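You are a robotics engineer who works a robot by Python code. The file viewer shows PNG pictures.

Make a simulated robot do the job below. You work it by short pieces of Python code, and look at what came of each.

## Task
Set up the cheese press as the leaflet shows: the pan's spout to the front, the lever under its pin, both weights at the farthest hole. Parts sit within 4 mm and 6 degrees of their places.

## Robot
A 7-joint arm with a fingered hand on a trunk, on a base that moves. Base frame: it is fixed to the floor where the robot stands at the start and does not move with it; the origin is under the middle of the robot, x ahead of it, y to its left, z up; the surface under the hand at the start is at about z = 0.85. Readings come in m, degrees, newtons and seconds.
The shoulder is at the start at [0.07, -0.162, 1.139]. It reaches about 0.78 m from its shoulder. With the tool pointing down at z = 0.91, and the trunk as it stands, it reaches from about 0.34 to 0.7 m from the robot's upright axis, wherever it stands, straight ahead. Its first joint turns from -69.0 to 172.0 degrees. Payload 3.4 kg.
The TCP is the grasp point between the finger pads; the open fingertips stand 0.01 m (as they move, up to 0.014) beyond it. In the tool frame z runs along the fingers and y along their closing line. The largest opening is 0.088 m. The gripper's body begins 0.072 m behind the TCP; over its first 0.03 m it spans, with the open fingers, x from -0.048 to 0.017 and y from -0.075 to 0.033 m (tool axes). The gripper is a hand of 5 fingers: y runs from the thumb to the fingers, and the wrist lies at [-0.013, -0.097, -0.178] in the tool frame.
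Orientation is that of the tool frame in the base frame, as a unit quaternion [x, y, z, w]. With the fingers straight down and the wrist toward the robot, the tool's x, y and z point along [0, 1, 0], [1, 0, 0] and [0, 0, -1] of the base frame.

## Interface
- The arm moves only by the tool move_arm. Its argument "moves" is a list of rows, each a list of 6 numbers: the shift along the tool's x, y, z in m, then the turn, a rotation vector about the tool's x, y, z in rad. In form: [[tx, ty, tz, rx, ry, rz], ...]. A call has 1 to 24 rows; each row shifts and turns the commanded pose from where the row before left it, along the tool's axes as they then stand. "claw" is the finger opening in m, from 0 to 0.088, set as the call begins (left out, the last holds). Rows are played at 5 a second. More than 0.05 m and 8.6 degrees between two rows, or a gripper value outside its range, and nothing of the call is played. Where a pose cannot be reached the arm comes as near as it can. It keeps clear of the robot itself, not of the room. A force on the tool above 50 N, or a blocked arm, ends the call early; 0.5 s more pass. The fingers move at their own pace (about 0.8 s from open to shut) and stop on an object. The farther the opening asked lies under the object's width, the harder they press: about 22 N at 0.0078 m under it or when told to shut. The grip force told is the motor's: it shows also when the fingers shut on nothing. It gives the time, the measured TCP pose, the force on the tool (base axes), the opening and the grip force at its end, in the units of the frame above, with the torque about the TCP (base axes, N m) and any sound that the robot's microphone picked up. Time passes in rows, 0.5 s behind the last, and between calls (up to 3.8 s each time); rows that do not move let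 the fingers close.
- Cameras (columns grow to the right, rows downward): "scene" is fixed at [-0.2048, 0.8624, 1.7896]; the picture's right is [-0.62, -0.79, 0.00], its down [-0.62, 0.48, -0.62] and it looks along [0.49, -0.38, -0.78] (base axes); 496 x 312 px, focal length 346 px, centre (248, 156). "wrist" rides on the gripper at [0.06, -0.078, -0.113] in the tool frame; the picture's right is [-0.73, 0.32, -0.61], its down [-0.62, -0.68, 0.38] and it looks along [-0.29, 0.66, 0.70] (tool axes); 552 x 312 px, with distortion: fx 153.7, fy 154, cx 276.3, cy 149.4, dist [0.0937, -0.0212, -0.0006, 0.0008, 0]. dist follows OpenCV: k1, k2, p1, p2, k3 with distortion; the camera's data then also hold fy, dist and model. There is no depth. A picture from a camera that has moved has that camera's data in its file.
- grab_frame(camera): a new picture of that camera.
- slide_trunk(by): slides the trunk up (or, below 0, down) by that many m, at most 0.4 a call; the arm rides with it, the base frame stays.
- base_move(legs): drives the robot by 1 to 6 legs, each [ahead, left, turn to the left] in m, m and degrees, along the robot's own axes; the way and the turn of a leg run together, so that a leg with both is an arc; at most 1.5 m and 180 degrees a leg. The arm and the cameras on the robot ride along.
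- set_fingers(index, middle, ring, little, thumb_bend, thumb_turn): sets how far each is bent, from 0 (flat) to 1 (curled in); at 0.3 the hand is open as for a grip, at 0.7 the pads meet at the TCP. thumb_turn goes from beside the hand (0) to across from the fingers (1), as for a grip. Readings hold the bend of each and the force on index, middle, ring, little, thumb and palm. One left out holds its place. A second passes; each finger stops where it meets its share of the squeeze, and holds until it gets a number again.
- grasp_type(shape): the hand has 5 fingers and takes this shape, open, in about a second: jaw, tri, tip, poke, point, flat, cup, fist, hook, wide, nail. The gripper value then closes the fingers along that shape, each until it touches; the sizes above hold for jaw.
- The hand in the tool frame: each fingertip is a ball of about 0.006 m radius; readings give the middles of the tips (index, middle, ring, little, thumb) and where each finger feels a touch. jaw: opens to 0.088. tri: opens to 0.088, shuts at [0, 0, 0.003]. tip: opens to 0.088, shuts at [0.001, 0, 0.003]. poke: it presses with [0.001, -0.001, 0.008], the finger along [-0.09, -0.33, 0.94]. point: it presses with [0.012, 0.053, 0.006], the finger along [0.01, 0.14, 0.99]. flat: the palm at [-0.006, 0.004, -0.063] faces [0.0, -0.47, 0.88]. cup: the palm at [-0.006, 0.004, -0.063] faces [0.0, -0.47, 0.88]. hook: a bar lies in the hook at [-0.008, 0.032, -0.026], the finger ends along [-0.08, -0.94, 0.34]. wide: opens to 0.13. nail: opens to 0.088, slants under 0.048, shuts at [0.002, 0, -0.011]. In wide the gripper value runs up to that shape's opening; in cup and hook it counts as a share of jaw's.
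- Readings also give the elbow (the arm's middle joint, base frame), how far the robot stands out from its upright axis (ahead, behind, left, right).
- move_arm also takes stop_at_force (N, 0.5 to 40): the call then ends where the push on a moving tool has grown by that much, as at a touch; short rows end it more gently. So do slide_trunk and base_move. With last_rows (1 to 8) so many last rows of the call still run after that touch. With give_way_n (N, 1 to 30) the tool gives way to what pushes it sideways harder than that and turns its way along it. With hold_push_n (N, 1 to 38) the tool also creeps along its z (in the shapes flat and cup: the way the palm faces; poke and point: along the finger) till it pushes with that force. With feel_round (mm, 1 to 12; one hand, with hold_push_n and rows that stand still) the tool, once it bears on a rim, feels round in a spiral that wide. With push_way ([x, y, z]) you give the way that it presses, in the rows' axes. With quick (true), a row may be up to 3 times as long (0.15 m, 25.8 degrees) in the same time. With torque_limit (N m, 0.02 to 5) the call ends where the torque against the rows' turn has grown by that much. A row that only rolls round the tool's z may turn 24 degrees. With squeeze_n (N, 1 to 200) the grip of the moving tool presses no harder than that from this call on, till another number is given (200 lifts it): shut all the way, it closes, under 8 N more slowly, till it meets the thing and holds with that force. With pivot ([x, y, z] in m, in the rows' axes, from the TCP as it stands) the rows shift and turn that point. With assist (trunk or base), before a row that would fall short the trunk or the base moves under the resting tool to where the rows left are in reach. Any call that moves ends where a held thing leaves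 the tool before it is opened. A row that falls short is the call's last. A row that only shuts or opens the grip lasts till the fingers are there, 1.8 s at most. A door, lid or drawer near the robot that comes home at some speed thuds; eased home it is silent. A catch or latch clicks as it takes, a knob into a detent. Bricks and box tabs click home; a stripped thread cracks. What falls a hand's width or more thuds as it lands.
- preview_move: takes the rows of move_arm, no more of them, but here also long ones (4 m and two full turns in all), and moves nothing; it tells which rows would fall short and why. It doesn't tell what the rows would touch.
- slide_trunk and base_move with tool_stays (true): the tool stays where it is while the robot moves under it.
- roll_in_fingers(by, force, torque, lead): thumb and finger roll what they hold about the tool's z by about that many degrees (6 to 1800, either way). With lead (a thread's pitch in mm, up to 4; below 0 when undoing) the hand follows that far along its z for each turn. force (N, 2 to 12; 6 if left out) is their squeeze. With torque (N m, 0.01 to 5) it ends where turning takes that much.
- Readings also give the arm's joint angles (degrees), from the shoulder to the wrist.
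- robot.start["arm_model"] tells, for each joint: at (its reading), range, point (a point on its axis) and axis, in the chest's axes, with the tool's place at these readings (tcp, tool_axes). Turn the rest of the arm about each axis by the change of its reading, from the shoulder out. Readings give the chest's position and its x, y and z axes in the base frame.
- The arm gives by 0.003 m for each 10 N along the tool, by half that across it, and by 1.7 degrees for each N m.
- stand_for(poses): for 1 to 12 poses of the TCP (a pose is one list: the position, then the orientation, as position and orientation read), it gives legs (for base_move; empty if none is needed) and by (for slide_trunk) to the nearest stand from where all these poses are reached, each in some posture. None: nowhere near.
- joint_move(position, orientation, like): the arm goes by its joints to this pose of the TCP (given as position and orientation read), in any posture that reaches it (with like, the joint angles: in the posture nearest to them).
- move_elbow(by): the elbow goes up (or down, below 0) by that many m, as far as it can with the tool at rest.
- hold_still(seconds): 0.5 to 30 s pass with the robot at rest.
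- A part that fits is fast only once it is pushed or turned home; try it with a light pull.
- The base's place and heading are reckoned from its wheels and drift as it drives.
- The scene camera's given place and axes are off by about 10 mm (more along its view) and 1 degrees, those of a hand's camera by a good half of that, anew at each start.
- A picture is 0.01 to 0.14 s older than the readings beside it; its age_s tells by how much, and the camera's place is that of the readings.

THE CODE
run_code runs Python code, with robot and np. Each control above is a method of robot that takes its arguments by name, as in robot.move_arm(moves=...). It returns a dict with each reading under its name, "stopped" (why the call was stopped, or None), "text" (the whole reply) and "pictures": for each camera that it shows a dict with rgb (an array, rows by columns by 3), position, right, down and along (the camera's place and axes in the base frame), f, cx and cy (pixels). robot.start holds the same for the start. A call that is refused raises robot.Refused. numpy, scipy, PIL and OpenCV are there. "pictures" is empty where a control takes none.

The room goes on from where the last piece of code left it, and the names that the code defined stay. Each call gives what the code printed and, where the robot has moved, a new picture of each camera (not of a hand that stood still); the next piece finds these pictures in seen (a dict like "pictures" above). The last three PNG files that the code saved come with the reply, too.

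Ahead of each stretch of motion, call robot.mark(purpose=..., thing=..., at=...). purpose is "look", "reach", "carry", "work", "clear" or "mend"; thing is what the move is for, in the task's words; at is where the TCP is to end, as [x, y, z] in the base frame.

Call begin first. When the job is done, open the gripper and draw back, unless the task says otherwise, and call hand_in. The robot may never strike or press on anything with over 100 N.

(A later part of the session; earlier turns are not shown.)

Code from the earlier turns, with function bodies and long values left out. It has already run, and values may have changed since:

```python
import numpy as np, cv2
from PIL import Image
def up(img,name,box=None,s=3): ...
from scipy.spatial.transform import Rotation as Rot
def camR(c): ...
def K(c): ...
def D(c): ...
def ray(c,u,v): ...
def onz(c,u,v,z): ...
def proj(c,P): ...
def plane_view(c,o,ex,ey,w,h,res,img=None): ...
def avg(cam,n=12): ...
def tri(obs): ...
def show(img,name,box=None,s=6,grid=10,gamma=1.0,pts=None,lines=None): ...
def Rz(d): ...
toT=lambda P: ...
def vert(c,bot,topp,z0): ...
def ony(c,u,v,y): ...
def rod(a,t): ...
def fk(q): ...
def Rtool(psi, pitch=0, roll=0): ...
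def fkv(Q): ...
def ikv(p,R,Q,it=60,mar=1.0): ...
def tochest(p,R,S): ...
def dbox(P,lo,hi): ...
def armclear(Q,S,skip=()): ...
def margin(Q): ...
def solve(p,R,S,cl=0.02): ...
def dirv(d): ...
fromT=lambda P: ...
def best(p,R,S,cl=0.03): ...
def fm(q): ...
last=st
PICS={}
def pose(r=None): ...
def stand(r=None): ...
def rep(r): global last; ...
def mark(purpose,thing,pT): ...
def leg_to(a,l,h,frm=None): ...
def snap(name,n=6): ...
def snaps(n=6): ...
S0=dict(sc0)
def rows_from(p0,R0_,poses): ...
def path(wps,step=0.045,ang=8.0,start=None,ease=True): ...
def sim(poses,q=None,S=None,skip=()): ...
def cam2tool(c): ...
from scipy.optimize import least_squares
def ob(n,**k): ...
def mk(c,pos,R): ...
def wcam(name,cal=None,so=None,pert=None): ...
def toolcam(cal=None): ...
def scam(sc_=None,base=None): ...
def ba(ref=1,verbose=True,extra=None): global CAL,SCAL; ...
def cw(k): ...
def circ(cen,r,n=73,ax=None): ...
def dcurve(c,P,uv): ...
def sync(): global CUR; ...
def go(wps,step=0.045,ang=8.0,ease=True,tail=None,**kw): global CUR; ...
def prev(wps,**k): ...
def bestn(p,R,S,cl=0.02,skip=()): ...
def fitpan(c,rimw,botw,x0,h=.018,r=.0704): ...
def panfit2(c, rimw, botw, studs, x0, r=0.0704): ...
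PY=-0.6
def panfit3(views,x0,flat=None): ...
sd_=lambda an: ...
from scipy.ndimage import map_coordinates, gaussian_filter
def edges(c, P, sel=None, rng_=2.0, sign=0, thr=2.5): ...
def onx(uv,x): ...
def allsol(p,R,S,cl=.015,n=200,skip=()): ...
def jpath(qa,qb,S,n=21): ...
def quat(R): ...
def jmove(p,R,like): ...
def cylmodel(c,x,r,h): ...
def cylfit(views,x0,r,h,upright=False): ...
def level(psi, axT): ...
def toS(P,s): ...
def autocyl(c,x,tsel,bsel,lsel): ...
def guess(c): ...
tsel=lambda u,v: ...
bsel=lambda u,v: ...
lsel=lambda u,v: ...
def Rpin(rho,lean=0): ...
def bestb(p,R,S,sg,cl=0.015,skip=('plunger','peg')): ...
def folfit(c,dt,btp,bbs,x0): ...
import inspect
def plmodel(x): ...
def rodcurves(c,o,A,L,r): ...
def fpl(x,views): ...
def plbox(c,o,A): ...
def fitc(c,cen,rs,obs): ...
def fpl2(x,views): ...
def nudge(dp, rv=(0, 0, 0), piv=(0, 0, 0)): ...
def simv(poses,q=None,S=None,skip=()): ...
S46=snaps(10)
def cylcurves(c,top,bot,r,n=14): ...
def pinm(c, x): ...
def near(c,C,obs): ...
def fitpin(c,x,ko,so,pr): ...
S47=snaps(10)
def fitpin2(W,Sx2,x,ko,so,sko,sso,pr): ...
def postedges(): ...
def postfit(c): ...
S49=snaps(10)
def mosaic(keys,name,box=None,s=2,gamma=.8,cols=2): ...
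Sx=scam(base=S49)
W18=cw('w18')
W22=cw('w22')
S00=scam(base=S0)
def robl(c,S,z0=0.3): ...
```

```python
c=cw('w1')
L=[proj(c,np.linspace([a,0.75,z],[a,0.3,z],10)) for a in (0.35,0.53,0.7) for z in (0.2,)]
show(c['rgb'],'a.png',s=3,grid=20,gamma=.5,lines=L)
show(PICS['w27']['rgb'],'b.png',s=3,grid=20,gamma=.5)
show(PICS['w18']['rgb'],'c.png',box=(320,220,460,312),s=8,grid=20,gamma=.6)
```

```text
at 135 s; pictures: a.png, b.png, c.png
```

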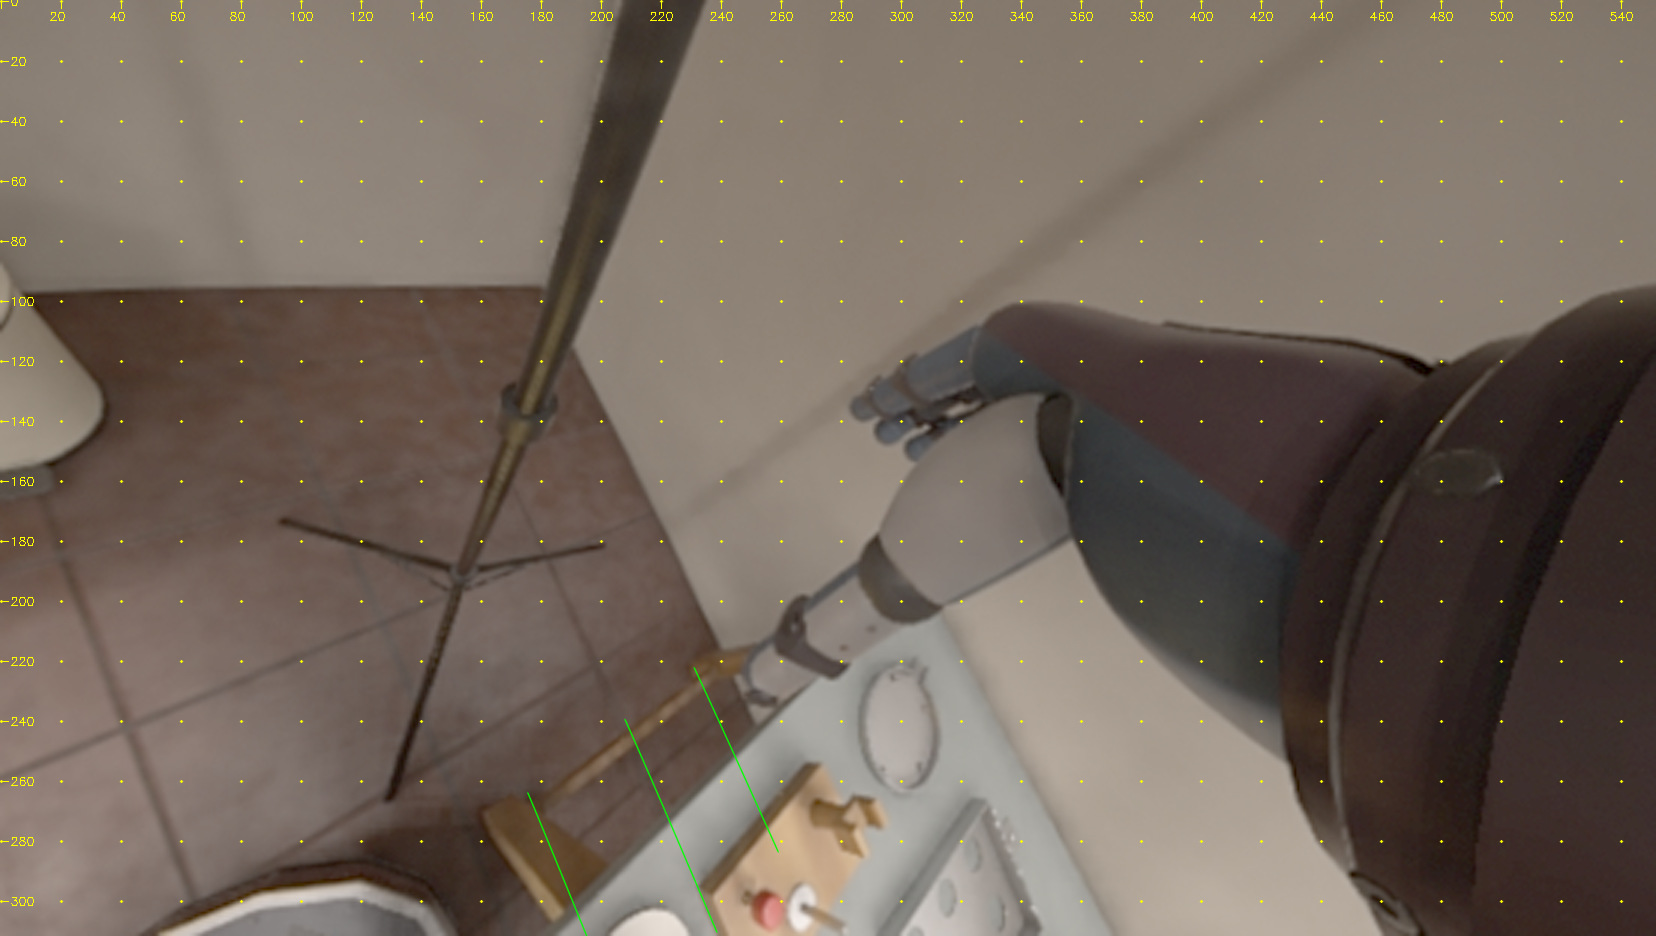

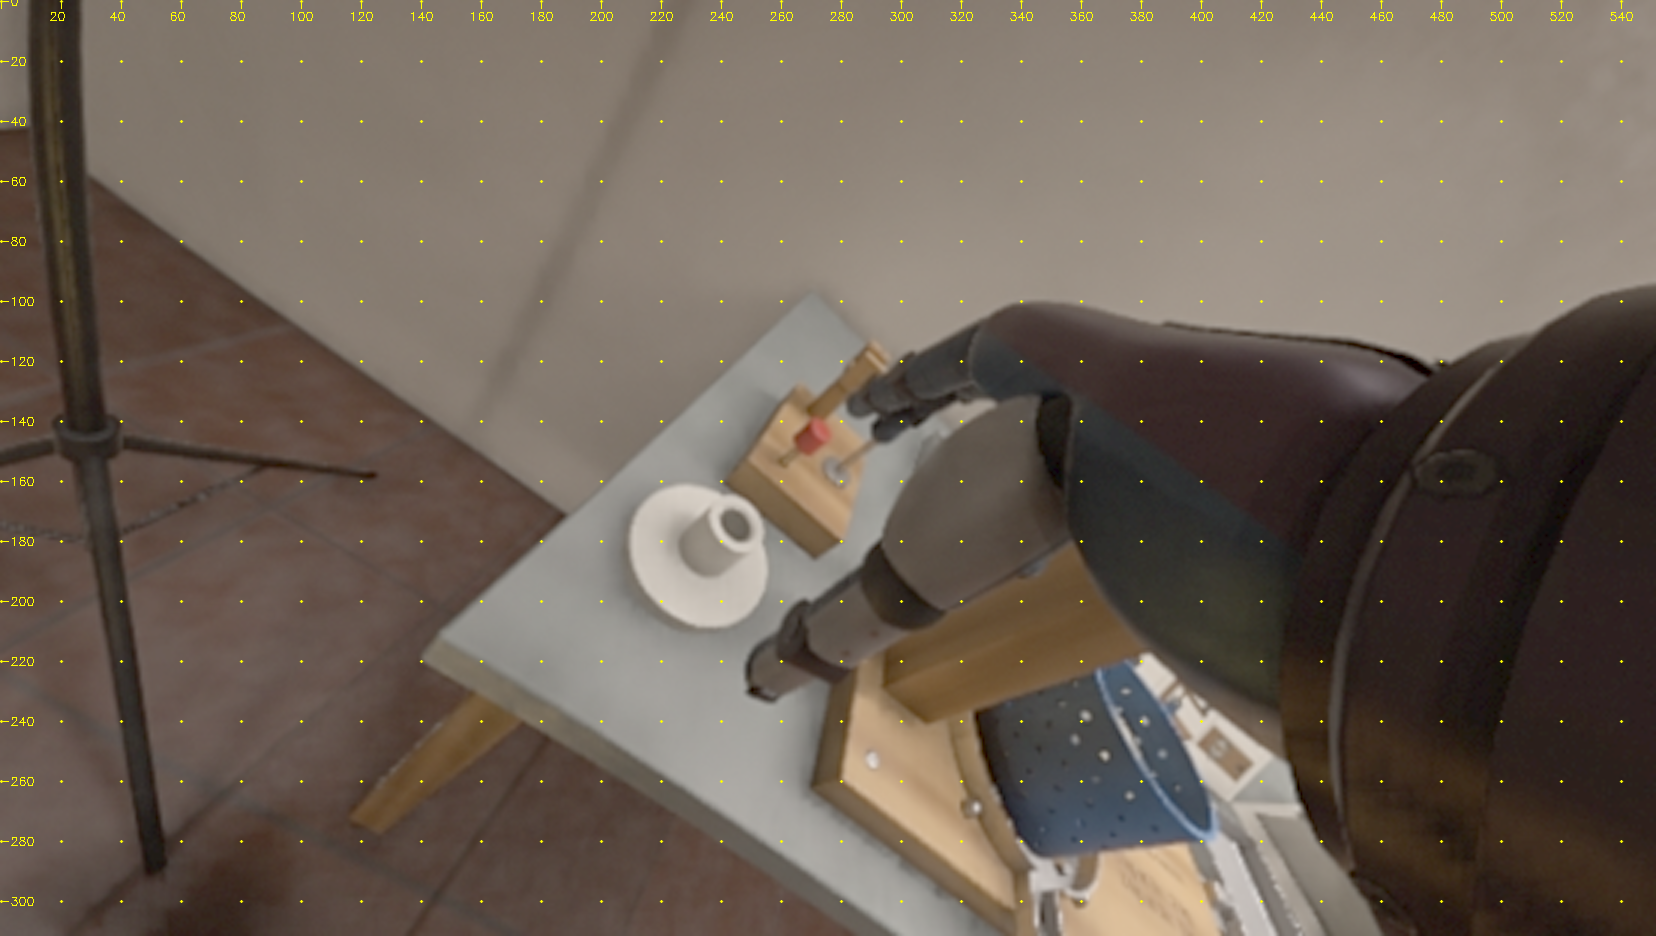

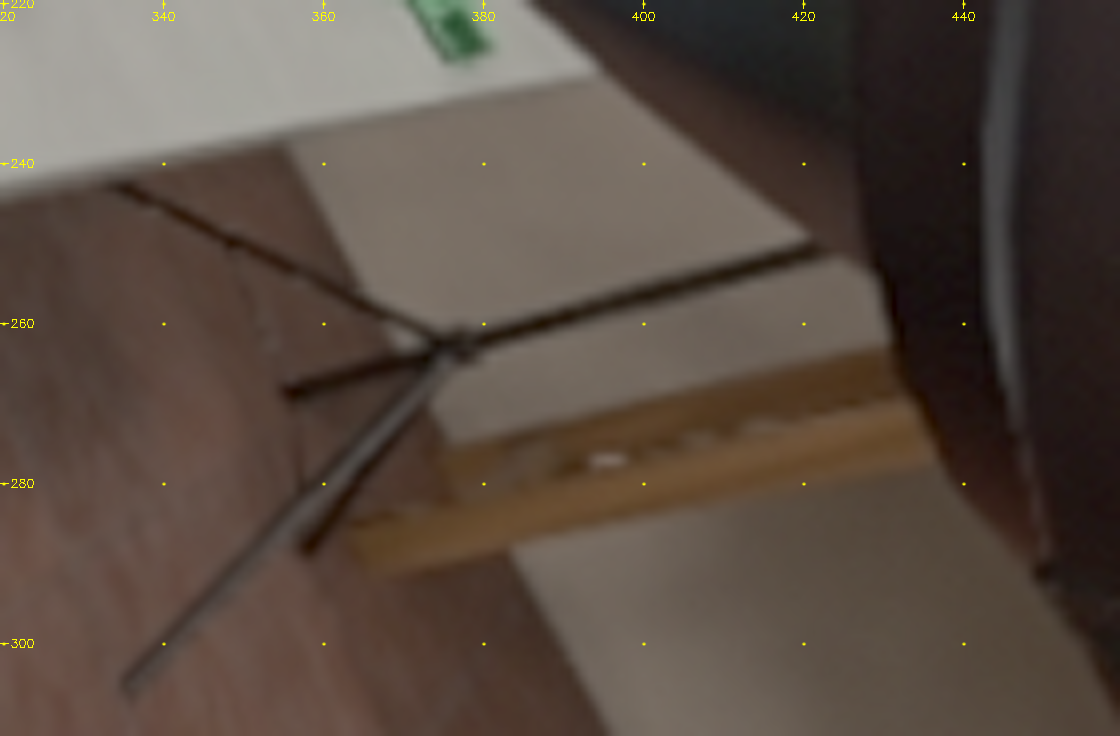

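```python
from scipy.ndimage import distance_transform_edt
print('wall',[onz(cw('w1'),*uv,0).round(3) for uv in [(200,134),(230,195)]],[onz(cw('w27'),*uv,0).round(3) for uv in [(60,80),(180,165)]],[onz(cw('w46'),*uv,0).round(3) for uv in [(100,40),(180,110)]])
W10=cw('w10');print('tray tab',[onz(W10,*uv,z).round(3) for uv,z in [((103,15),.854),((125,17),.854),((134,28),.854),((60,22),.88),((188,38),.88)]])
G0=np.array([0.05,-0.8,0.8]);GS=0.005;GN=(180,330,120)
def trisamp(A,B,C,n=110):
    u,v=np.mgrid[0:1:n*1j,0:1:n*1j];m=u+v<=1;return A+u[m][:,None]*(B-A)+v[m][:,None]*(C-A)
def leaflet(BL,BR):
    BL=np.array(BL);BR=np.array(BR);u=(BR-BL)/np.linalg.norm(BR-BL);d=np.cross([0,0,1],u);BR=BL+.422*u;T=d*.149+[0,0,.263];F=d*.188
    P=[trisamp(BL,BR,BL+T,200),trisamp(BR+T,BR,BL+T,200),trisamp(BL,BR,BL+F,200),trisamp(BR+F,BR,BL+F,200)]
    for s in (.08,.342): o=BL+s*u;P.append(trisamp(o,o+d*.182,o+T*.82))
    return np.vstack(P)
LF1=leaflet((.542,.302,.853),(.536,-.120,.853));LF2=leaflet((.373,-.222,.853),(.539,-.601,.853))
def mkgrid(boxes,pts):
    occ=np.zeros(GN,bool)
    for P in pts: i=np.round((P-G0)/GS).astype(int);occ[i[:,0],i[:,1],i[:,2]]=1
    for lo,hi in boxes:
        i=np.clip(np.round((np.array(lo)-G0)/GS).astype(int),0,None);j=np.round((np.array(hi)-G0)/GS).astype(int)+1;occ[i[0]:j[0],i[1]:j[1],i[2]:j[2]]=1
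    return (distance_transform_edt(~occ)*GS).astype(np.float32)
OB=dict(post=([.29,.5025,.85],[.337,.548,1.113]),knob=([.268,.515,1.073],[.29,.535,1.093]),board=([.227,.14,.85],[.40,.567,.88]),mould=([.265,.362,.88],[.363,.46,.985]),plunger=([.295,.397,.98],[.333,.422,1.09]),rack=([.376,.606,.85],[.526,.707,.885]),peg=([.436,.63,.88],[.445,.64,.956]),tray1=([.49,.36,.85],[.72,.51,.88]),tray2=([.25,-.08,.85],[.48,.1,.88]),box=([.25,-.85,.85],[.5,-.55,.98]))
GRID=mkgrid(OB.values(),[LF1,LF2])
Sx=scam(base=S49);show(S49['rgb'],'c.png',box=(180,0,400,150),s=5,grid=0,pts=proj(Sx,np.vstack([LF1[-13000::40],LF2[-13000::40],LF1[:80000:400],LF2[:80000:400]])))
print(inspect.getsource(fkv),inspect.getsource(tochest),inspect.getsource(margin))
```

```text
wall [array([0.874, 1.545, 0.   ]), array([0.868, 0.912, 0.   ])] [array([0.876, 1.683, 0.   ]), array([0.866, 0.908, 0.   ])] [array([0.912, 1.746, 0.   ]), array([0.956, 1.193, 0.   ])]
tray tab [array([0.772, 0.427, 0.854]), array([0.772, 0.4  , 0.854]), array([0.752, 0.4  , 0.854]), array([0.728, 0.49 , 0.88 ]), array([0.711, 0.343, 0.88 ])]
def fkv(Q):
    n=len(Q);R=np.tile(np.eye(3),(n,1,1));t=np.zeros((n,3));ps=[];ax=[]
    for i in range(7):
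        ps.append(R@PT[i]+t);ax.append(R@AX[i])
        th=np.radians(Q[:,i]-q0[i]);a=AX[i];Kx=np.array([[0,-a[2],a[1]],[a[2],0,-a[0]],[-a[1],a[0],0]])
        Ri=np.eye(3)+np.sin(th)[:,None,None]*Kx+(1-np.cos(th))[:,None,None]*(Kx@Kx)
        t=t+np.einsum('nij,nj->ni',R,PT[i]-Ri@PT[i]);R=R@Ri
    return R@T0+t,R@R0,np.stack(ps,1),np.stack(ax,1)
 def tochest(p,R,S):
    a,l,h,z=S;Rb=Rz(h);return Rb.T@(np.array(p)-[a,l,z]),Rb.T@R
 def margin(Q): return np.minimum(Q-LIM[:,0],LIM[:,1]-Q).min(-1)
at 135 s; pictures: c.png
```

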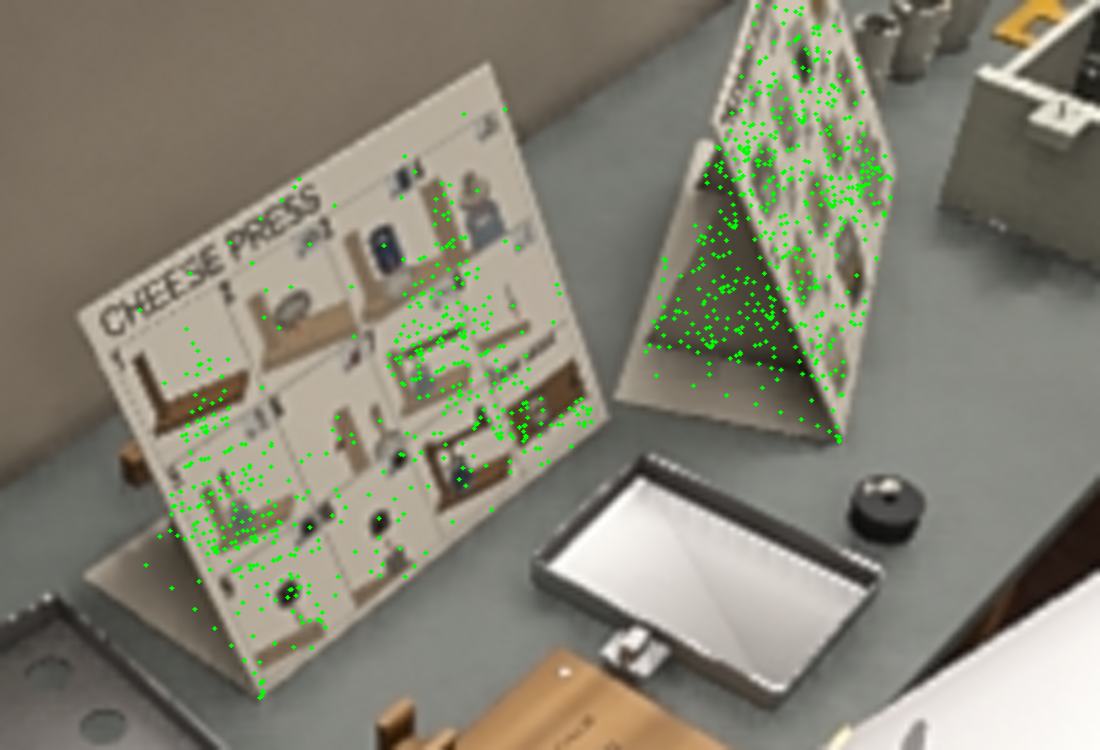

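```python
WALL=0.868
HS=[]
for x in (-.032,.001): HS+=[(x,-.05,-.115,.021),(x,-.025,-.098,.019),(x,0,-.083,.017),(x,.018,-.07,.016)]
for x in (.009,-.008,-.024,-.038): HS+=[(x,.032,-.05,.011),(x,.036,-.032,.01)]
for x in (.008,-.008): HS+=[(x,.03,-.014,.009)]
HS+=[(0,-.05,-.085,.022),(0,-.042,-.055,.016),(0,-.035,-.03,.012),(0,-.028,-.012,.01),(.057,-.085,-.115,.025),(.03,-.078,-.125,.016),(-.013,-.064,-.134,.036)]
HS=np.array(HS)
def gdist(P):
    I=(P-G0)/GS;Ic=np.clip(I,0,np.array(GN)-1.001);d=map_coordinates(GRID,Ic.reshape(-1,3).T,order=1).reshape(P.shape[:-1]);out=np.linalg.norm(I-Ic,axis=-1)*GS
    return np.minimum(np.hypot(d,out),WALL-P[...,0])
def Rzv(h):
    c,s=np.cos(np.radians(h)),np.sin(np.radians(h));o=np.zeros(h.shape+(3,3));o[...,0,0]=c;o[...,1,1]=c;o[...,0,1]=-s;o[...,1,0]=s;o[...,2,2]=1;return o
def clear2(Q,S,det=False):
    Q=np.atleast_2d(Q);S=np.broadcast_to(np.array(S,float),(len(Q),4));P,Rr,ps,ax=fkv(Q)
    t=np.linspace(0,1,10)[None,:,None];seg=lambda A,B:A[:,None]*(1-t)+B[:,None]*t
    pts=np.concatenate([seg(ps[:,1],ps[:,3]),seg(ps[:,3],ps[:,5]),ps[:,6:7],P[:,None]+np.einsum('nij,kj->nki',Rr,HS[:,:3])],1)
    rad=np.r_[[.052]*10,.052,.046,.04,.037,.037,.037,.037,.04,.042,.042,.038,HS[:,3]]
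    Pw=np.einsum('nij,nkj->nki',Rzv(S[:,2]),pts)+S[:,None,[0,1,3]]
    d=gdist(Pw)-rad
    tb=np.where(Pw[...,0]>.17,Pw[...,2]-.852-rad+np.r_[[0]*21,np.where(HS[:,2]>-.06,.02,.008)],1);d=np.minimum(d,tb)
    ds=dbox(pts[:,9:],[-.17,-.11,-1],[.11,.11,.08])-rad[9:]
    if det: return d,Pw
    return np.minimum(d.min(1),ds.min(1))
def standok(S):
    a,l,h,z=S.T;R=Rzv(h);col=np.array([[-.055,.115,0],[-.055,-.115,0],[-.17,.115,0],[-.17,-.115,0]])
    ca=np.einsum('nj,kj->nk',R[:,0],col).max(1)+a
    leg=np.minimum(np.hypot(a-.31,l-.69),np.hypot(a-.295,l+.56))-.261-.035
    return np.minimum(.2-ca,leg+.005)
def Rv(psi,pitch,roll):
    # closing line set by psi and pitch, then roll about it
    R=np.array([[0,1,0],[1,0,0],[0,0,-1.]]).T
    return Rzv(psi)@R@Rot.from_euler('xy'.upper(),np.stack([-pitch,roll],1),degrees=True).as_matrix()
rng=np.random.default_rng(0)
def search(pT,lo,hi,n=500,its=14,mar=8,seed=None,cost=None,colm=.03):
    lo=np.array(lo,float);hi=np.array(hi,float);X=rng.uniform(lo,hi,(n*3,len(lo)));Q=rng.uniform([0,0,-130,20,-150,-70,-150],[150,90,30,100,150,70,150],(n*3,7))
    for it in range(its):
        X=np.clip(X,lo,hi);S=X[:,:4].copy();S[:,0]=0;S[:,1]=0;S[:,0]=X[:,0]
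        S=X[:,:4];ex=np.minimum(0,standok(S)-colm);S[:,0]+=ex
        R=Rv(X[:,4],X[:,5],X[:,6]);Rb=Rzv(S[:,2]).transpose(0,2,1)
        Q,e=ikv(np.einsum('nij,nj->ni',Rb,np.array(pT)-S[:,[0,1,3]]),Rb@R,Q,it=30 if it==0 else 8,mar=mar)
        cl=clear2(Q,S);sc=np.minimum(cl,.05)-4*e+np.minimum(0,standok(S)-colm)-np.maximum(0,20-Q[:,3])*.002
        if cost: sc=sc-cost(X,Q)
        i=np.argsort(-sc)[:n//8];bx,bq,bs,bc,be=X[i],Q[i],sc[i],cl[i],e[i];j=rng.integers(0,len(i),n);s=.85**it
        X=np.vstack([bx,bx[j]+rng.normal(0,1,(n,len(lo)))*(hi-lo)*.1*s]);Q=np.vstack([bq,bq[j]+rng.normal(0,15*s,(n,7))])
    print(np.round(pT,3),'cl %.3f e %.3f'%(bc[0],be[0]),'S',bx[0,:4].round(3),'ori',bx[0,4:].round(),'q',bq[0].round());return bx[0],bq[0]
import time;t0=time.time()
for lg in (0.18,0.12,0.03,-0.05,-0.10,-0.16):
    search((0.772,lg,0.868),[-.05,-.45,-40,1.15,-10,-25,-60],[.24,.55,80,1.45,10,25,60])
print(time.time()-t0)
```

```text
[0.772 0.18  0.868] cl 0.023 e 0.000 S [ 0.089  0.445 63.96   1.237] ori [-10. -14. -49.] q [ 55.  45. 124.  56.  77.  25. 142.]
[0.772 0.12  0.868] cl 0.015 e 0.000 S [ 0.114  0.432 51.783  1.18 ] ori [-10. -22. -60.] q [  69.   32.  113.   66. -114.  -25.  -47.]
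[0.772 0.03  0.868] cl 0.015 e 0.000 S [ 0.173 -0.144 24.225  1.243] ori [ 10. -10.  45.] q [  79.   30. -127.   67.  156.    3.   13.]
[ 0.772 -0.05   0.868] cl 0.027 e 0.000 S [ 0.155 -0.254 32.229  1.271] ori [ 10. -16.  26.] q [  79.   26. -129.   53.  -71.   19. -121.]
[ 0.772 -0.1    0.868] cl 0.030 e 0.000 S [ 0.17  -0.196 21.476  1.232] ori [ 10. -16.  12.] q [  93.   23. -139.   69.   95.  -27.   68.]
[ 0.772 -0.16   0.868] cl 0.039 e 0.000 S [ 7.3000e-02 -1.8800e-01  7.4823e+01  1.2210e+00] ori [ 1. -2.  8.] q [ -21.  106.  -61.   81.  -28.  -12. -159.]
7.839229345321655
at 135 s; pictures: none, as the robot has not moved
```

```python
cst=lambda X,Q:0.0002*np.abs(X[:,5])+0.0001*np.abs(X[:,6])+.0003*np.maximum(0,20-margin(Q))
for lg in (-0.02,-0.005):
  for ps0 in (0,180):
    for k in range(2):
        search((0.770,lg,0.868),[-.05,-.45,-40,1.15,ps0-2,-22,-45],[.24,.3,80,1.45,ps0+2,15,45],cost=cst,its=18)
search((0.78,-0.275,0.868),[-.05,-.45,-40,1.15,-180,-10,-10],[.24,.3,80,1.45,180,10,10],cost=cst,its=18)
```

```text
[ 0.77  -0.02   0.868] cl 0.019 e 0.000 S [ 0.207 -0.169  8.493  1.204] ori [  1. -20.  33.] q [  90.   10. -130.   70.  -90.   21.  -88.]
[ 0.77  -0.02   0.868] cl 0.019 e 0.000 S [ 0.149 -0.22  35.008  1.233] ori [  1. -16.  36.] q [  83.   39. -125.   71.   65.  -16.  111.]
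[ 0.77  -0.02   0.868] cl 0.007 e 0.000 S [ 0.173 -0.07  24.103  1.199] ori [181. -18. -36.] q [  88.   32. -135.   48.  -17.   69.   -6.]
[ 0.77  -0.02   0.868] cl 0.007 e 0.000 S [ 0.172 -0.062 24.712  1.196] ori [181. -18. -36.] q [  89.   34. -134.   49.  -18.   69.   -6.]
[ 0.77  -0.005  0.868] cl 0.017 e 0.000 S [ 0.194 -0.123 14.587  1.226] ori [  2. -16.  39.] q [  84.   27. -125.   77. -122.   15.  -67.]
[ 0.77  -0.005  0.868] cl 0.018 e 0.000 S [ 0.165 -0.163 27.723  1.229] ori [  2. -15.  39.] q [  83.   38. -124.   76. -126.   15.  -63.]
[ 0.77  -0.005  0.868] cl 0.007 e 0.000 S [ 0.169 -0.085 25.998  1.208] ori [179. -20. -36.] q [  86.   32. -130.   49.  -21.   64.   -2.]
[ 0.77  -0.005  0.868] cl 0.007 e 0.000 S [ 0.169 -0.093 26.219  1.198] ori [180. -20. -36.] q [  88.   32. -130.   51.  -22.   64.   -0.]
[ 0.78  -0.275  0.868] cl 0.039 e 0.000 S [ 0.089 -0.105 61.833  1.15 ] ori [-55.  -3.   0.] q [-32. 118. -53.  79. -73.  26. -72.]
at 135 s; pictures: none, as the robot has not moved
```

```python
names=['up%d'%i for i in range(10)]+['fore%d'%i for i in range(10)]+['j7']+['h%.3f,%.3f,%.3f'%tuple(h[:3]) for h in HS]
def detail(q,S,k=7):
    d,Pw=clear2(np.array(q,float),S,det=True)
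    for i in np.argsort(d[0])[:k]: print('    ',names[i],Pw[0,i].round(3),d[0,i].round(3))
def plot3(confs,name,extra=None):
    im=np.full((760,1500,3),255,np.uint8)
    V=[lambda P:np.stack([400-(P[...,1])*800,740-(P[...,0]-.0)*800],-1),lambda P:np.stack([800+(P[...,0]-.1)*800,700-(P[...,2]-.8)*800],-1)]
    rad=np.r_[[.052]*10,.052,.046,.04,.037,.037,.037,.037,.04,.042,.042,.038,HS[:,3]]
    for v in V:
        for P,col in ((LF1,(200,200,255)),(LF2,(200,255,200))):
            for u in v(P[P[:,2]>.86][::25]).astype(int): cv2.circle(im,tuple(map(int,u)),1,col,-1)
        for lo,hi in list(OB.values())+[([.76,-.19,.852],[.778,.2,.878]),([.2,-.8,.82],[.854,.76,.852]),([WALL,-.8,.8],[WALL+.002,.8,1.5])]:
            a,b=v(np.array([lo,hi])).astype(int);cv2.rectangle(im,tuple(map(int,a)),tuple(map(int,b)),(120,80,0),1)
        for q,S in confs:
            d,Pw=clear2(np.array(q,float),S,det=True)
            for u,r,dd in zip(v(Pw[0]).astype(int),rad,d[0]): cv2.circle(im,tuple(map(int,u)),int(r*800),(255,0,0) if dd<.022 else (60,60,60),1)
    Image.fromarray(im).save(name)
X,q=search((0.770,-0.01,0.868),[-.05,-.3,0,1.15,-2,-22,0],[.24,.3,30,1.45,2,15,45],cost=cst,its=22);detail(q,X[:4],10);plot3([(q,X[:4])],'a.png')
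X2,q2=search((0.770,-0.01,0.868),[-.05,-.3,0,1.15,-2,-8,0],[.24,.3,30,1.45,2,15,45],cost=cst,its=22);detail(q2,X2[:4],10)
show(S47['rgb'],'c.png',box=(240,170,330,240),s=12,grid=10,gamma=0.6)
show(S46['rgb'],'b.png',box=(145,155,235,235),s=12,grid=10,gamma=0.6)
```

```text
[ 0.77  -0.01   0.868] cl 0.019 e 0.000 S [ 0.167 -0.188 26.756  1.23 ] ori [  2. -15.  38.] q [  83.   33. -124.   73.   59.  -16.  115.]
     fore8 [ 0.703 -0.151  1.039] 0.019
     h0.057,-0.085,-0.115 [ 0.722 -0.037  1.012] 0.019
     h-0.038,0.036,-0.032 [ 0.807 -0.058  0.861] 0.019
     up8 [ 0.573 -0.309  1.186] 0.019
     fore0 [ 0.607 -0.31   1.18 ] 0.019
     up9 [ 0.607 -0.31   1.18 ] 0.019
     fore7 [ 0.691 -0.171  1.057] 0.02
     fore1 [ 0.619 -0.29   1.162] 0.022
     h0.000,-0.042,-0.055 [ 0.742 -0.045  0.921] 0.023
     h0.000,-0.035,-0.030 [ 0.743 -0.029  0.9  ] 0.023
[ 0.77  -0.01   0.868] cl 0.003 e 0.000 S [ 0.138 -0.059 23.983  1.337] ori [ 2. -8. 45.] q [  61.   34. -120.   46. -125.  -14.  -73.]
     h0.057,-0.085,-0.115 [ 0.704 -0.053  1.   ] 0.003
     fore7 [ 0.66  -0.164  1.041] 0.007
     fore2 [ 0.572 -0.207  1.149] 0.01
     fore8 [ 0.678 -0.156  1.019] 0.011
     fore1 [ 0.554 -0.216  1.171] 0.012
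     h0.000,-0.042,-0.055 [ 0.735 -0.05   0.912] 0.016
     fore6 [ 0.642 -0.173  1.062] 0.017
     h-0.038,0.036,-0.032 [ 0.807 -0.058  0.859] 0.017
     h0.000,-0.035,-0.030 [ 0.739 -0.032  0.894] 0.018
     fore3 [ 0.59  -0.199  1.127] 0.021
at 135 s; pictures: a.png, c.png, b.png
```

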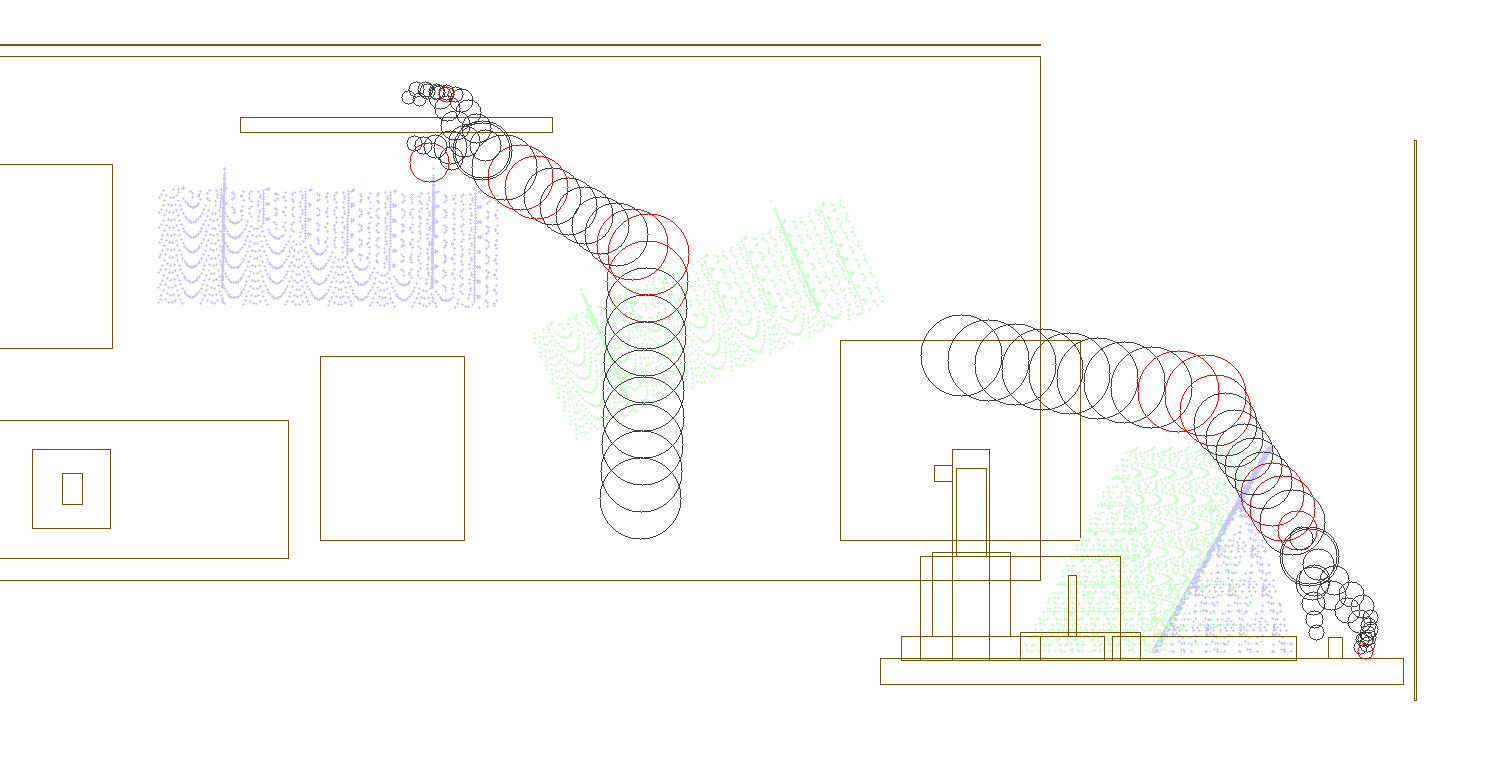

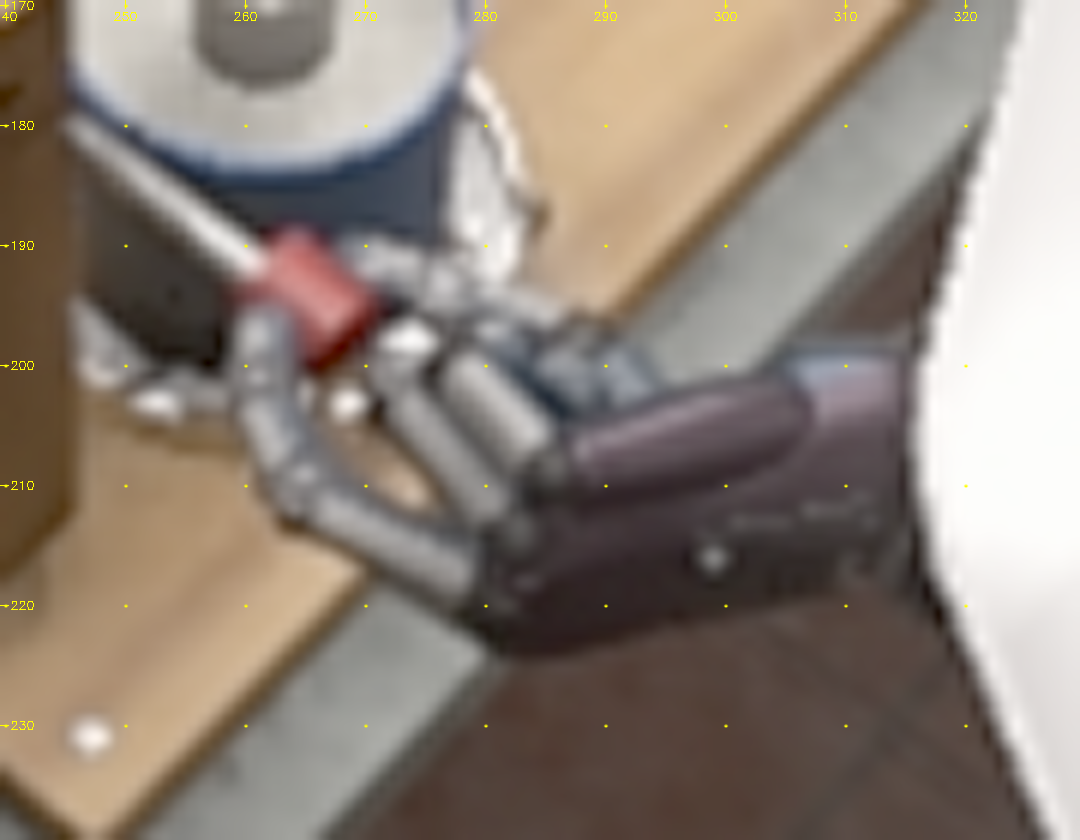

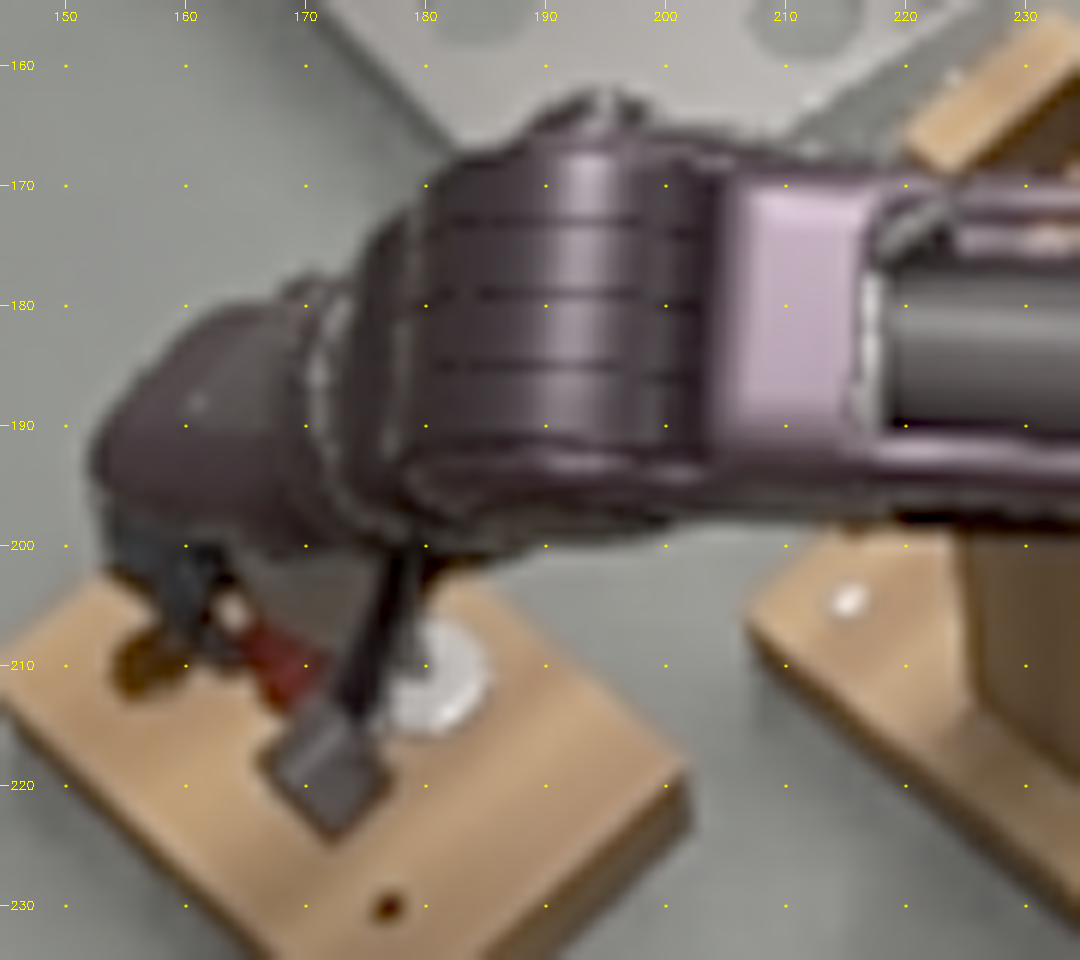

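```python
print(last['bend'],last['fingertips'])
def ontool(S_,wk,uv,x):
    c=scam(base=S_);w=cw(wk);o=w['Rt'].T@(np.array(c['position'])-w['tcp']);d=w['Rt'].T@ray(c,*uv);return (o+d*(x-o[0])/d[0]).round(3)
for n,uv,x in (('midtip',(262,197),-.007),('midDIP',(262,205),-.008),('midPIP',(265,211),-.009),('midMCP',(279,219),-.01),('ringPIP',(273,200),-.022),('ringMCP',(283,213.5),-.024),('litPIP',(277.5,201.5),-.034),('litMCP',(286,208.5),-.038)):
    print(n,ontool(S47,'w47',uv,x))
for n,uv,x in (('ringPIP',(248.3,183.5),-.022),('ringMCP',(258,195.3),-.024),('litPIP',(254,183),-.034),('litMCP',(261,190.5),-.038)):
    print(n,ontool(S49,'w49',uv,x))
print([k for k in dir(robot) if not k.startswith('_')])
```

```text
[0.65, 0.66, 1.0, 1.0, 0.62, 1.0] [[0.0085, 0.0119, 0.0032], [-0.0077, 0.0119, 0.0035], [-0.0208, -0.0047, -0.0548], [-0.0318, -0.0053, -0.0584], [0.0015, -0.0155, 0.0019]]
midtip [-0.007  0.012  0.004]
midDIP [-0.008  0.029 -0.011]
midPIP [-0.009  0.036 -0.027]
midMCP [-0.01   0.031 -0.065]
ringPIP [-0.022  0.008 -0.026]
ringMCP [-0.024  0.02  -0.067]
litPIP [-0.034  0.01  -0.041]
litMCP [-0.038  0.013 -0.068]
ringPIP [-0.022  0.01  -0.022]
ringMCP [-0.024  0.021 -0.063]
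litPIP [-0.034  0.006 -0.037]
litMCP [-0.038  0.014 -0.065]
['Refused', 'start']
at 135 s; pictures: none, as the robot has not moved
```

```python
HS=[(.008,.024,.003,.006),(-.008,.024,.003,.006),(0,-.025,.002,.007)]
for x in (.01,-.008): HS+=[(x,.036,-.012,.007),(x,.04,-.03,.008),(x,.035,-.048,.009),(x,.028,-.066,.011)]
HS+=[(-.024,.02,-.066,.011),(-.023,.015,-.045,.009),(-.022,.009,-.024,.008),(-.021,-.008,-.036,.007),(-.038,.013,-.067,.011),(-.034,.008,-.039,.008),(-.032,-.008,-.045,.007)]
for x in (-.031,.0): HS+=[(x,-.05,-.115,.021),(x,-.025,-.098,.02),(x,0,-.083,.018)]
HS+=[(0,-.033,-.018,.009),(0,-.038,-.04,.013),(0,-.045,-.07,.02),(.059,-.087,-.116,.017),(.035,-.078,-.122,.01),(-.013,-.064,-.134,.034)]
HS=np.array(HS);RAD=np.r_[[.05]*10,.05,.045,.039,.035,.035,.035,.035,.038,.04,.04,.036,HS[:,3]]
names=['up%d'%i for i in range(10)]+['fore%d'%i for i in range(10)]+['j7']+['h%.3f,%.3f,%.3f'%tuple(h[:3]) for h in HS]
LEVBOX=([.762,-.19,.852],[.778,.2,.878]);BON=np.r_[[0]*21,np.where(HS[:,2]>-.08,.012,.006)]
def clear2(Q,S,det=False):
    Q=np.atleast_2d(Q);S=np.broadcast_to(np.array(S,float),(len(Q),4));P,Rr,ps,ax=fkv(Q)
    t=np.linspace(0,1,10)[None,:,None];seg=lambda A,B:A[:,None]*(1-t)+B[:,None]*t
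    pts=np.concatenate([seg(ps[:,1],ps[:,3]),seg(ps[:,3],ps[:,5]),ps[:,6:7],P[:,None]+np.einsum('nij,kj->nki',Rr,HS[:,:3])],1)
    Pw=np.einsum('nij,nkj->nki',Rzv(S[:,2]),pts)+S[:,None,[0,1,3]]
    d=gdist(Pw)-RAD+BON
    tb=np.where(Pw[...,0]>.17,(Pw[...,2]-.852-RAD)*np.where(BON>0,4,1),1);tb[:,21:24]+=.01;d=np.minimum(d,tb)
    if LEVBOX: lv=(dbox(Pw,*LEVBOX)-RAD)*5+.005;lv[:,21:24]=1;d=np.minimum(d,lv)
    ds=dbox(pts[:,9:],[-.17,-.11,-1],[.11,.11,.08])-RAD[9:]
    if det: return d,Pw
    return np.minimum(d.min(1),ds.min(1))
def plot3(confs,name,lever=None):
    im=np.full((760,1700,3),255,np.uint8)
    V=[lambda P:np.stack([520-(P[...,1])*700,700-(P[...,0]-.0)*700],-1),lambda P:np.stack([1050+(P[...,0]-.0)*700,700-(P[...,2]-.8)*700],-1)]
    for v in V:
        for P,col in ((LF1,(200,200,255)),(LF2,(200,255,200))):
            for u in v(P[::25]).astype(int): cv2.circle(im,tuple(map(int,u)),1,col,-1)
        for lo,hi in list(OB.values())+[([.76,-.19,.852],[.778,.2,.878]),([.2,-.7,.82],[.854,.74,.852]),([WALL,-.7,.8],[WALL+.002,.74,1.5])]:
            a,b=v(np.array([lo,hi])).astype(int);cv2.rectangle(im,tuple(map(int,a)),tuple(map(int,b)),(120,80,0),1)
        for q,S in confs:
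            d,Pw=clear2(np.array(q,float),S,det=True)
            for u,r,dd in zip(v(Pw[0]).astype(int),RAD,d[0]): cv2.circle(im,tuple(map(int,u)),int(r*700),(255,0,0) if dd<.022 else (60,60,60),1)
    Image.fromarray(im).save(name)
res={}
for lg in (-0.10,-0.05,-0.015):
  for ps0 in (0,180):
    X,q=search((0.770,lg,0.870),[-.05,-.3,-20,1.15,ps0-4,-22,-55],[.24,.3,50,1.45,ps0+4,15,45],cost=cst,its=20,colm=.025);detail(q,X[:4],5);res[lg,ps0]=(X,q)
```

```text
[ 0.77 -0.1   0.87] cl 0.020 e 0.000 S [ 0.152 -0.217 34.621  1.201] ori [  4. -12.  11.] q [  92.   46. -123.   83. -113.   42.  -92.]
     fore9 [ 0.714 -0.151  1.058] 0.02
     h-0.008,0.024,0.003 [ 0.793 -0.106  0.861] 0.02
     h-0.022,0.009,-0.024 [ 0.785 -0.125  0.887] 0.02
     fore8 [ 0.702 -0.173  1.073] 0.024
     fore1 [ 0.619 -0.328  1.178] 0.025
[ 0.77 -0.1   0.87] cl 0.017 e 0.000 S [ 0.183 -0.094 22.174  1.207] ori [176. -17.  -3.] q [  92.   26. -136.   53.  -41.   71.   34.]
     fore9 [ 0.811 -0.098  1.069] 0.017
     h0.008,0.024,0.003 [ 0.748 -0.106  0.86 ] 0.017
     fore5 [ 0.725 -0.152  1.126] 0.018
     h-0.008,0.024,0.003 [ 0.748 -0.09   0.86 ] 0.02
     fore4 [ 0.703 -0.166  1.141] 0.021
[ 0.77 -0.05  0.87] cl 0.011 e 0.000 S [ 0.173 -0.198 26.534  1.169] ori [  4. -17.  16.] q [  95.   32. -123.   78.  -98.   41.  -96.]
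     h-0.008,0.024,0.003 [ 0.792 -0.055  0.858] 0.011
     fore8 [ 0.717 -0.138  1.071] 0.011
     h-0.022,0.009,-0.024 [ 0.785 -0.077  0.884] 0.011
     up8 [ 0.582 -0.318  1.177] 0.013
     fore7 [ 0.704 -0.16   1.085] 0.013
[ 0.77 -0.05  0.87] cl 0.013 e 0.000 S [ 0.18  -0.092 23.24   1.191] ori [176. -15. -17.] q [  92.   28. -133.   52.  -33.   70.   23.]
     h0.008,0.024,0.003 [ 0.748 -0.055  0.859] 0.013
     fore4 [ 0.705 -0.161  1.13 ] 0.013
     fore9 [ 0.815 -0.092  1.063] 0.013
     fore5 [ 0.727 -0.147  1.117] 0.015
     h-0.008,0.040,-0.030 [ 0.723 -0.048  0.889] 0.02
[ 0.77  -0.015  0.87 ] cl 0.005 e 0.000 S [ 0.174 -0.191 25.994  1.188] ori [  4. -20.  21.] q [  88.   29. -116.   70.   85.  -41.   80.]
     h-0.022,0.009,-0.024 [ 0.785 -0.043  0.881] 0.005
     fore7 [ 0.711 -0.137  1.08 ] 0.005
     h-0.008,0.024,0.003 [ 0.791 -0.02   0.857] 0.005
     up8 [ 0.582 -0.297  1.169] 0.005
     up7 [ 0.547 -0.298  1.171] 0.009
[ 0.77  -0.015  0.87 ] cl 0.008 e 0.000 S [ 0.184  0.084 21.728  1.275] ori [182. -17.  -2.] q [  84.   32. -139.   48.  -43.   68.   18.]
     fore5 [ 0.721 -0.038  1.138] 0.008
     fore4 [ 0.699 -0.046  1.156] 0.008
     h0.008,0.024,0.003 [ 0.748 -0.024  0.86 ] 0.017
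     fore9 [ 0.809 -0.006  1.069] 0.019
     h-0.008,0.024,0.003 [ 0.748 -0.008  0.86 ] 0.019
at 135 s; pictures: none, as the robot has not moved
```

```python
def standok(S):
    a,l,h,z=S.T;R=Rzv(h);col=np.array([[-.055,.115,0],[-.055,-.115,0],[-.17,.115,0],[-.17,-.115,0]])
    ca=np.einsum('nj,kj->nk',R[:,0],col).max(1)+a
    leg=np.min([np.hypot(a-.31,l-.69)-.035,np.hypot(a-.295,l+.56)-.035,np.hypot(a-.204,l-.863)-.02,np.hypot(a-.29,l-1.0)-.02],0)-.261
    return np.minimum(.2-ca,leg+.005)
def searchm(poses,lo,hi,n=400,its=12,mar=6,colm=.03,capc=.04,wm=.001,capm=30,qinit=None,top=1,seed=None):
    # one stand for a chain of poses, followed continuously
    lo=np.array(lo,float);hi=np.array(hi,float);X=rng.uniform(lo,hi,(n*3,4));Q=rng.uniform([-30,0,-140,20,-160,-75,-170],[150,120,60,130,160,75,170],(n*3,7)) if qinit is None else np.array(qinit)+rng.normal(0,12,(n*3,7))
    for it in range(its):
        S=np.clip(X,lo,hi);S[:,0]+=np.minimum(0,standok(S)-colm);Rb=Rzv(S[:,2]).transpose(0,2,1);Qs=[];E=[];C=[];Qc=Q
        for k,(p,R) in enumerate(poses):
            Qc,e=ikv(np.einsum('nij,nj->ni',Rb,np.array(p)-S[:,[0,1,3]]),Rb@R,Qc,it=(30 if it==0 else 8) if k==0 else 7,mar=mar);Qs.append(Qc);E.append(e);C.append(clear2(Qc,S))
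        Qs=np.array(Qs);e=np.max(E,0);cl=np.min(C,0);m=margin(Qs).min(0)
        sc=np.minimum(cl,capc)-4*e+np.minimum(0,standok(S)-colm)+wm*np.minimum(m,capm)
        i=np.argsort(-sc)[:n//8];j=rng.integers(0,len(i),n);s=.85**it;b=(S[i[0]].copy(),Qs[:,i[0]].copy(),cl[i[0]],e[i[0]],m[i[0]])
        X=np.vstack([S[i],S[i][j]+rng.normal(0,1,(n,4))*(hi-lo)*.1*s]);Q=np.vstack([Qs[0][i],Qs[0][i][j]+rng.normal(0,15*s,(n,7))])
    print('S',b[0].round(3),'cl %.3f e %.3f m %.0f'%b[2:],b[1][0].round(),b[1][-1].round());return b[0],b[1]
LEVBOX=None
R1=lambda *a:Rv(*[np.array([float(v)]) for v in a])[0]
Ra=R1(180+PY,-12,12);tilt=lambda t:Rot.from_rotvec(dirv(PY)*np.radians(-t)).as_matrix()
PIN=np.array([.3138,.525,1.0833])
def lpose(R,s,t,back):
    T=tilt(t);return PIN+T@(np.array([0,-(s-.02)-back,.004])),T@R
print(lpose(Ra,.092,12,.03)[0],lpose(Ra,.092,0,0)[0])
ch=[lpose(Ra,.092,12,.06),lpose(Ra,.092,12,0),lpose(Ra,.092,0,0)]
for hr in ((-90,-20),(-20,30),(30,80),(80,140)):
    S_,Q_=searchm(ch,[-.35,-.25,hr[0],1.25],[.24,1.1,hr[1],1.45]);detail(Q_[-1],S_,3)
```

```text
[0.31383205 0.4260603  1.10841842] [0.3138 0.453  1.0873]
S [ 1.400e-02  5.660e-01 -2.000e+01  1.323e+00] cl 0.010 e 0.000 m 11 [ 125.   -3. -136.  113.  -46.   69.   65.] [ 120.   -3. -131.  112.  -45.   63.   64.]
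     h-0.034,0.008,-0.039 [0.3   0.495 1.116] 0.01
     h-0.032,-0.008,-0.045 [0.314 0.494 1.126] 0.017
     h-0.023,0.015,-0.045 [0.291 0.485 1.123] 0.02
S [-0.101  0.796 29.252  1.266] cl 0.010 e 0.000 m 30 [126.  19. 110. 105.  16.  47. -42.] [130.  19. 116. 108.  18.  51. -44.]
     h-0.034,0.008,-0.039 [0.3   0.495 1.116] 0.01
     h-0.032,-0.008,-0.045 [0.314 0.494 1.126] 0.017
     h-0.023,0.015,-0.045 [0.291 0.485 1.123] 0.02
S [-0.165  0.577 59.819  1.299] cl 0.010 e 0.000 m 30 [132.  29. 108. 111.  13.  49. -19.] [137.  31. 114. 112.  17.  50. -21.]
     h-0.034,0.008,-0.039 [0.3   0.495 1.116] 0.01
     h-0.032,-0.008,-0.045 [0.314 0.494 1.126] 0.017
     h-0.023,0.015,-0.045 [0.291 0.485 1.123] 0.02
S [-0.152  0.454 80.025  1.349] cl 0.010 e 0.000 m 30 [133.  41. 107. 114.  19.  44. -12.] [140.  44. 111. 113.  23.  44. -14.]
     h-0.034,0.008,-0.039 [0.3   0.495 1.116] 0.01
     h-0.032,-0.008,-0.045 [0.314 0.494 1.126] 0.017
     h-0.023,0.015,-0.045 [0.291 0.485 1.123] 0.02
at 135 s; pictures: none, as the robot has not moved
```

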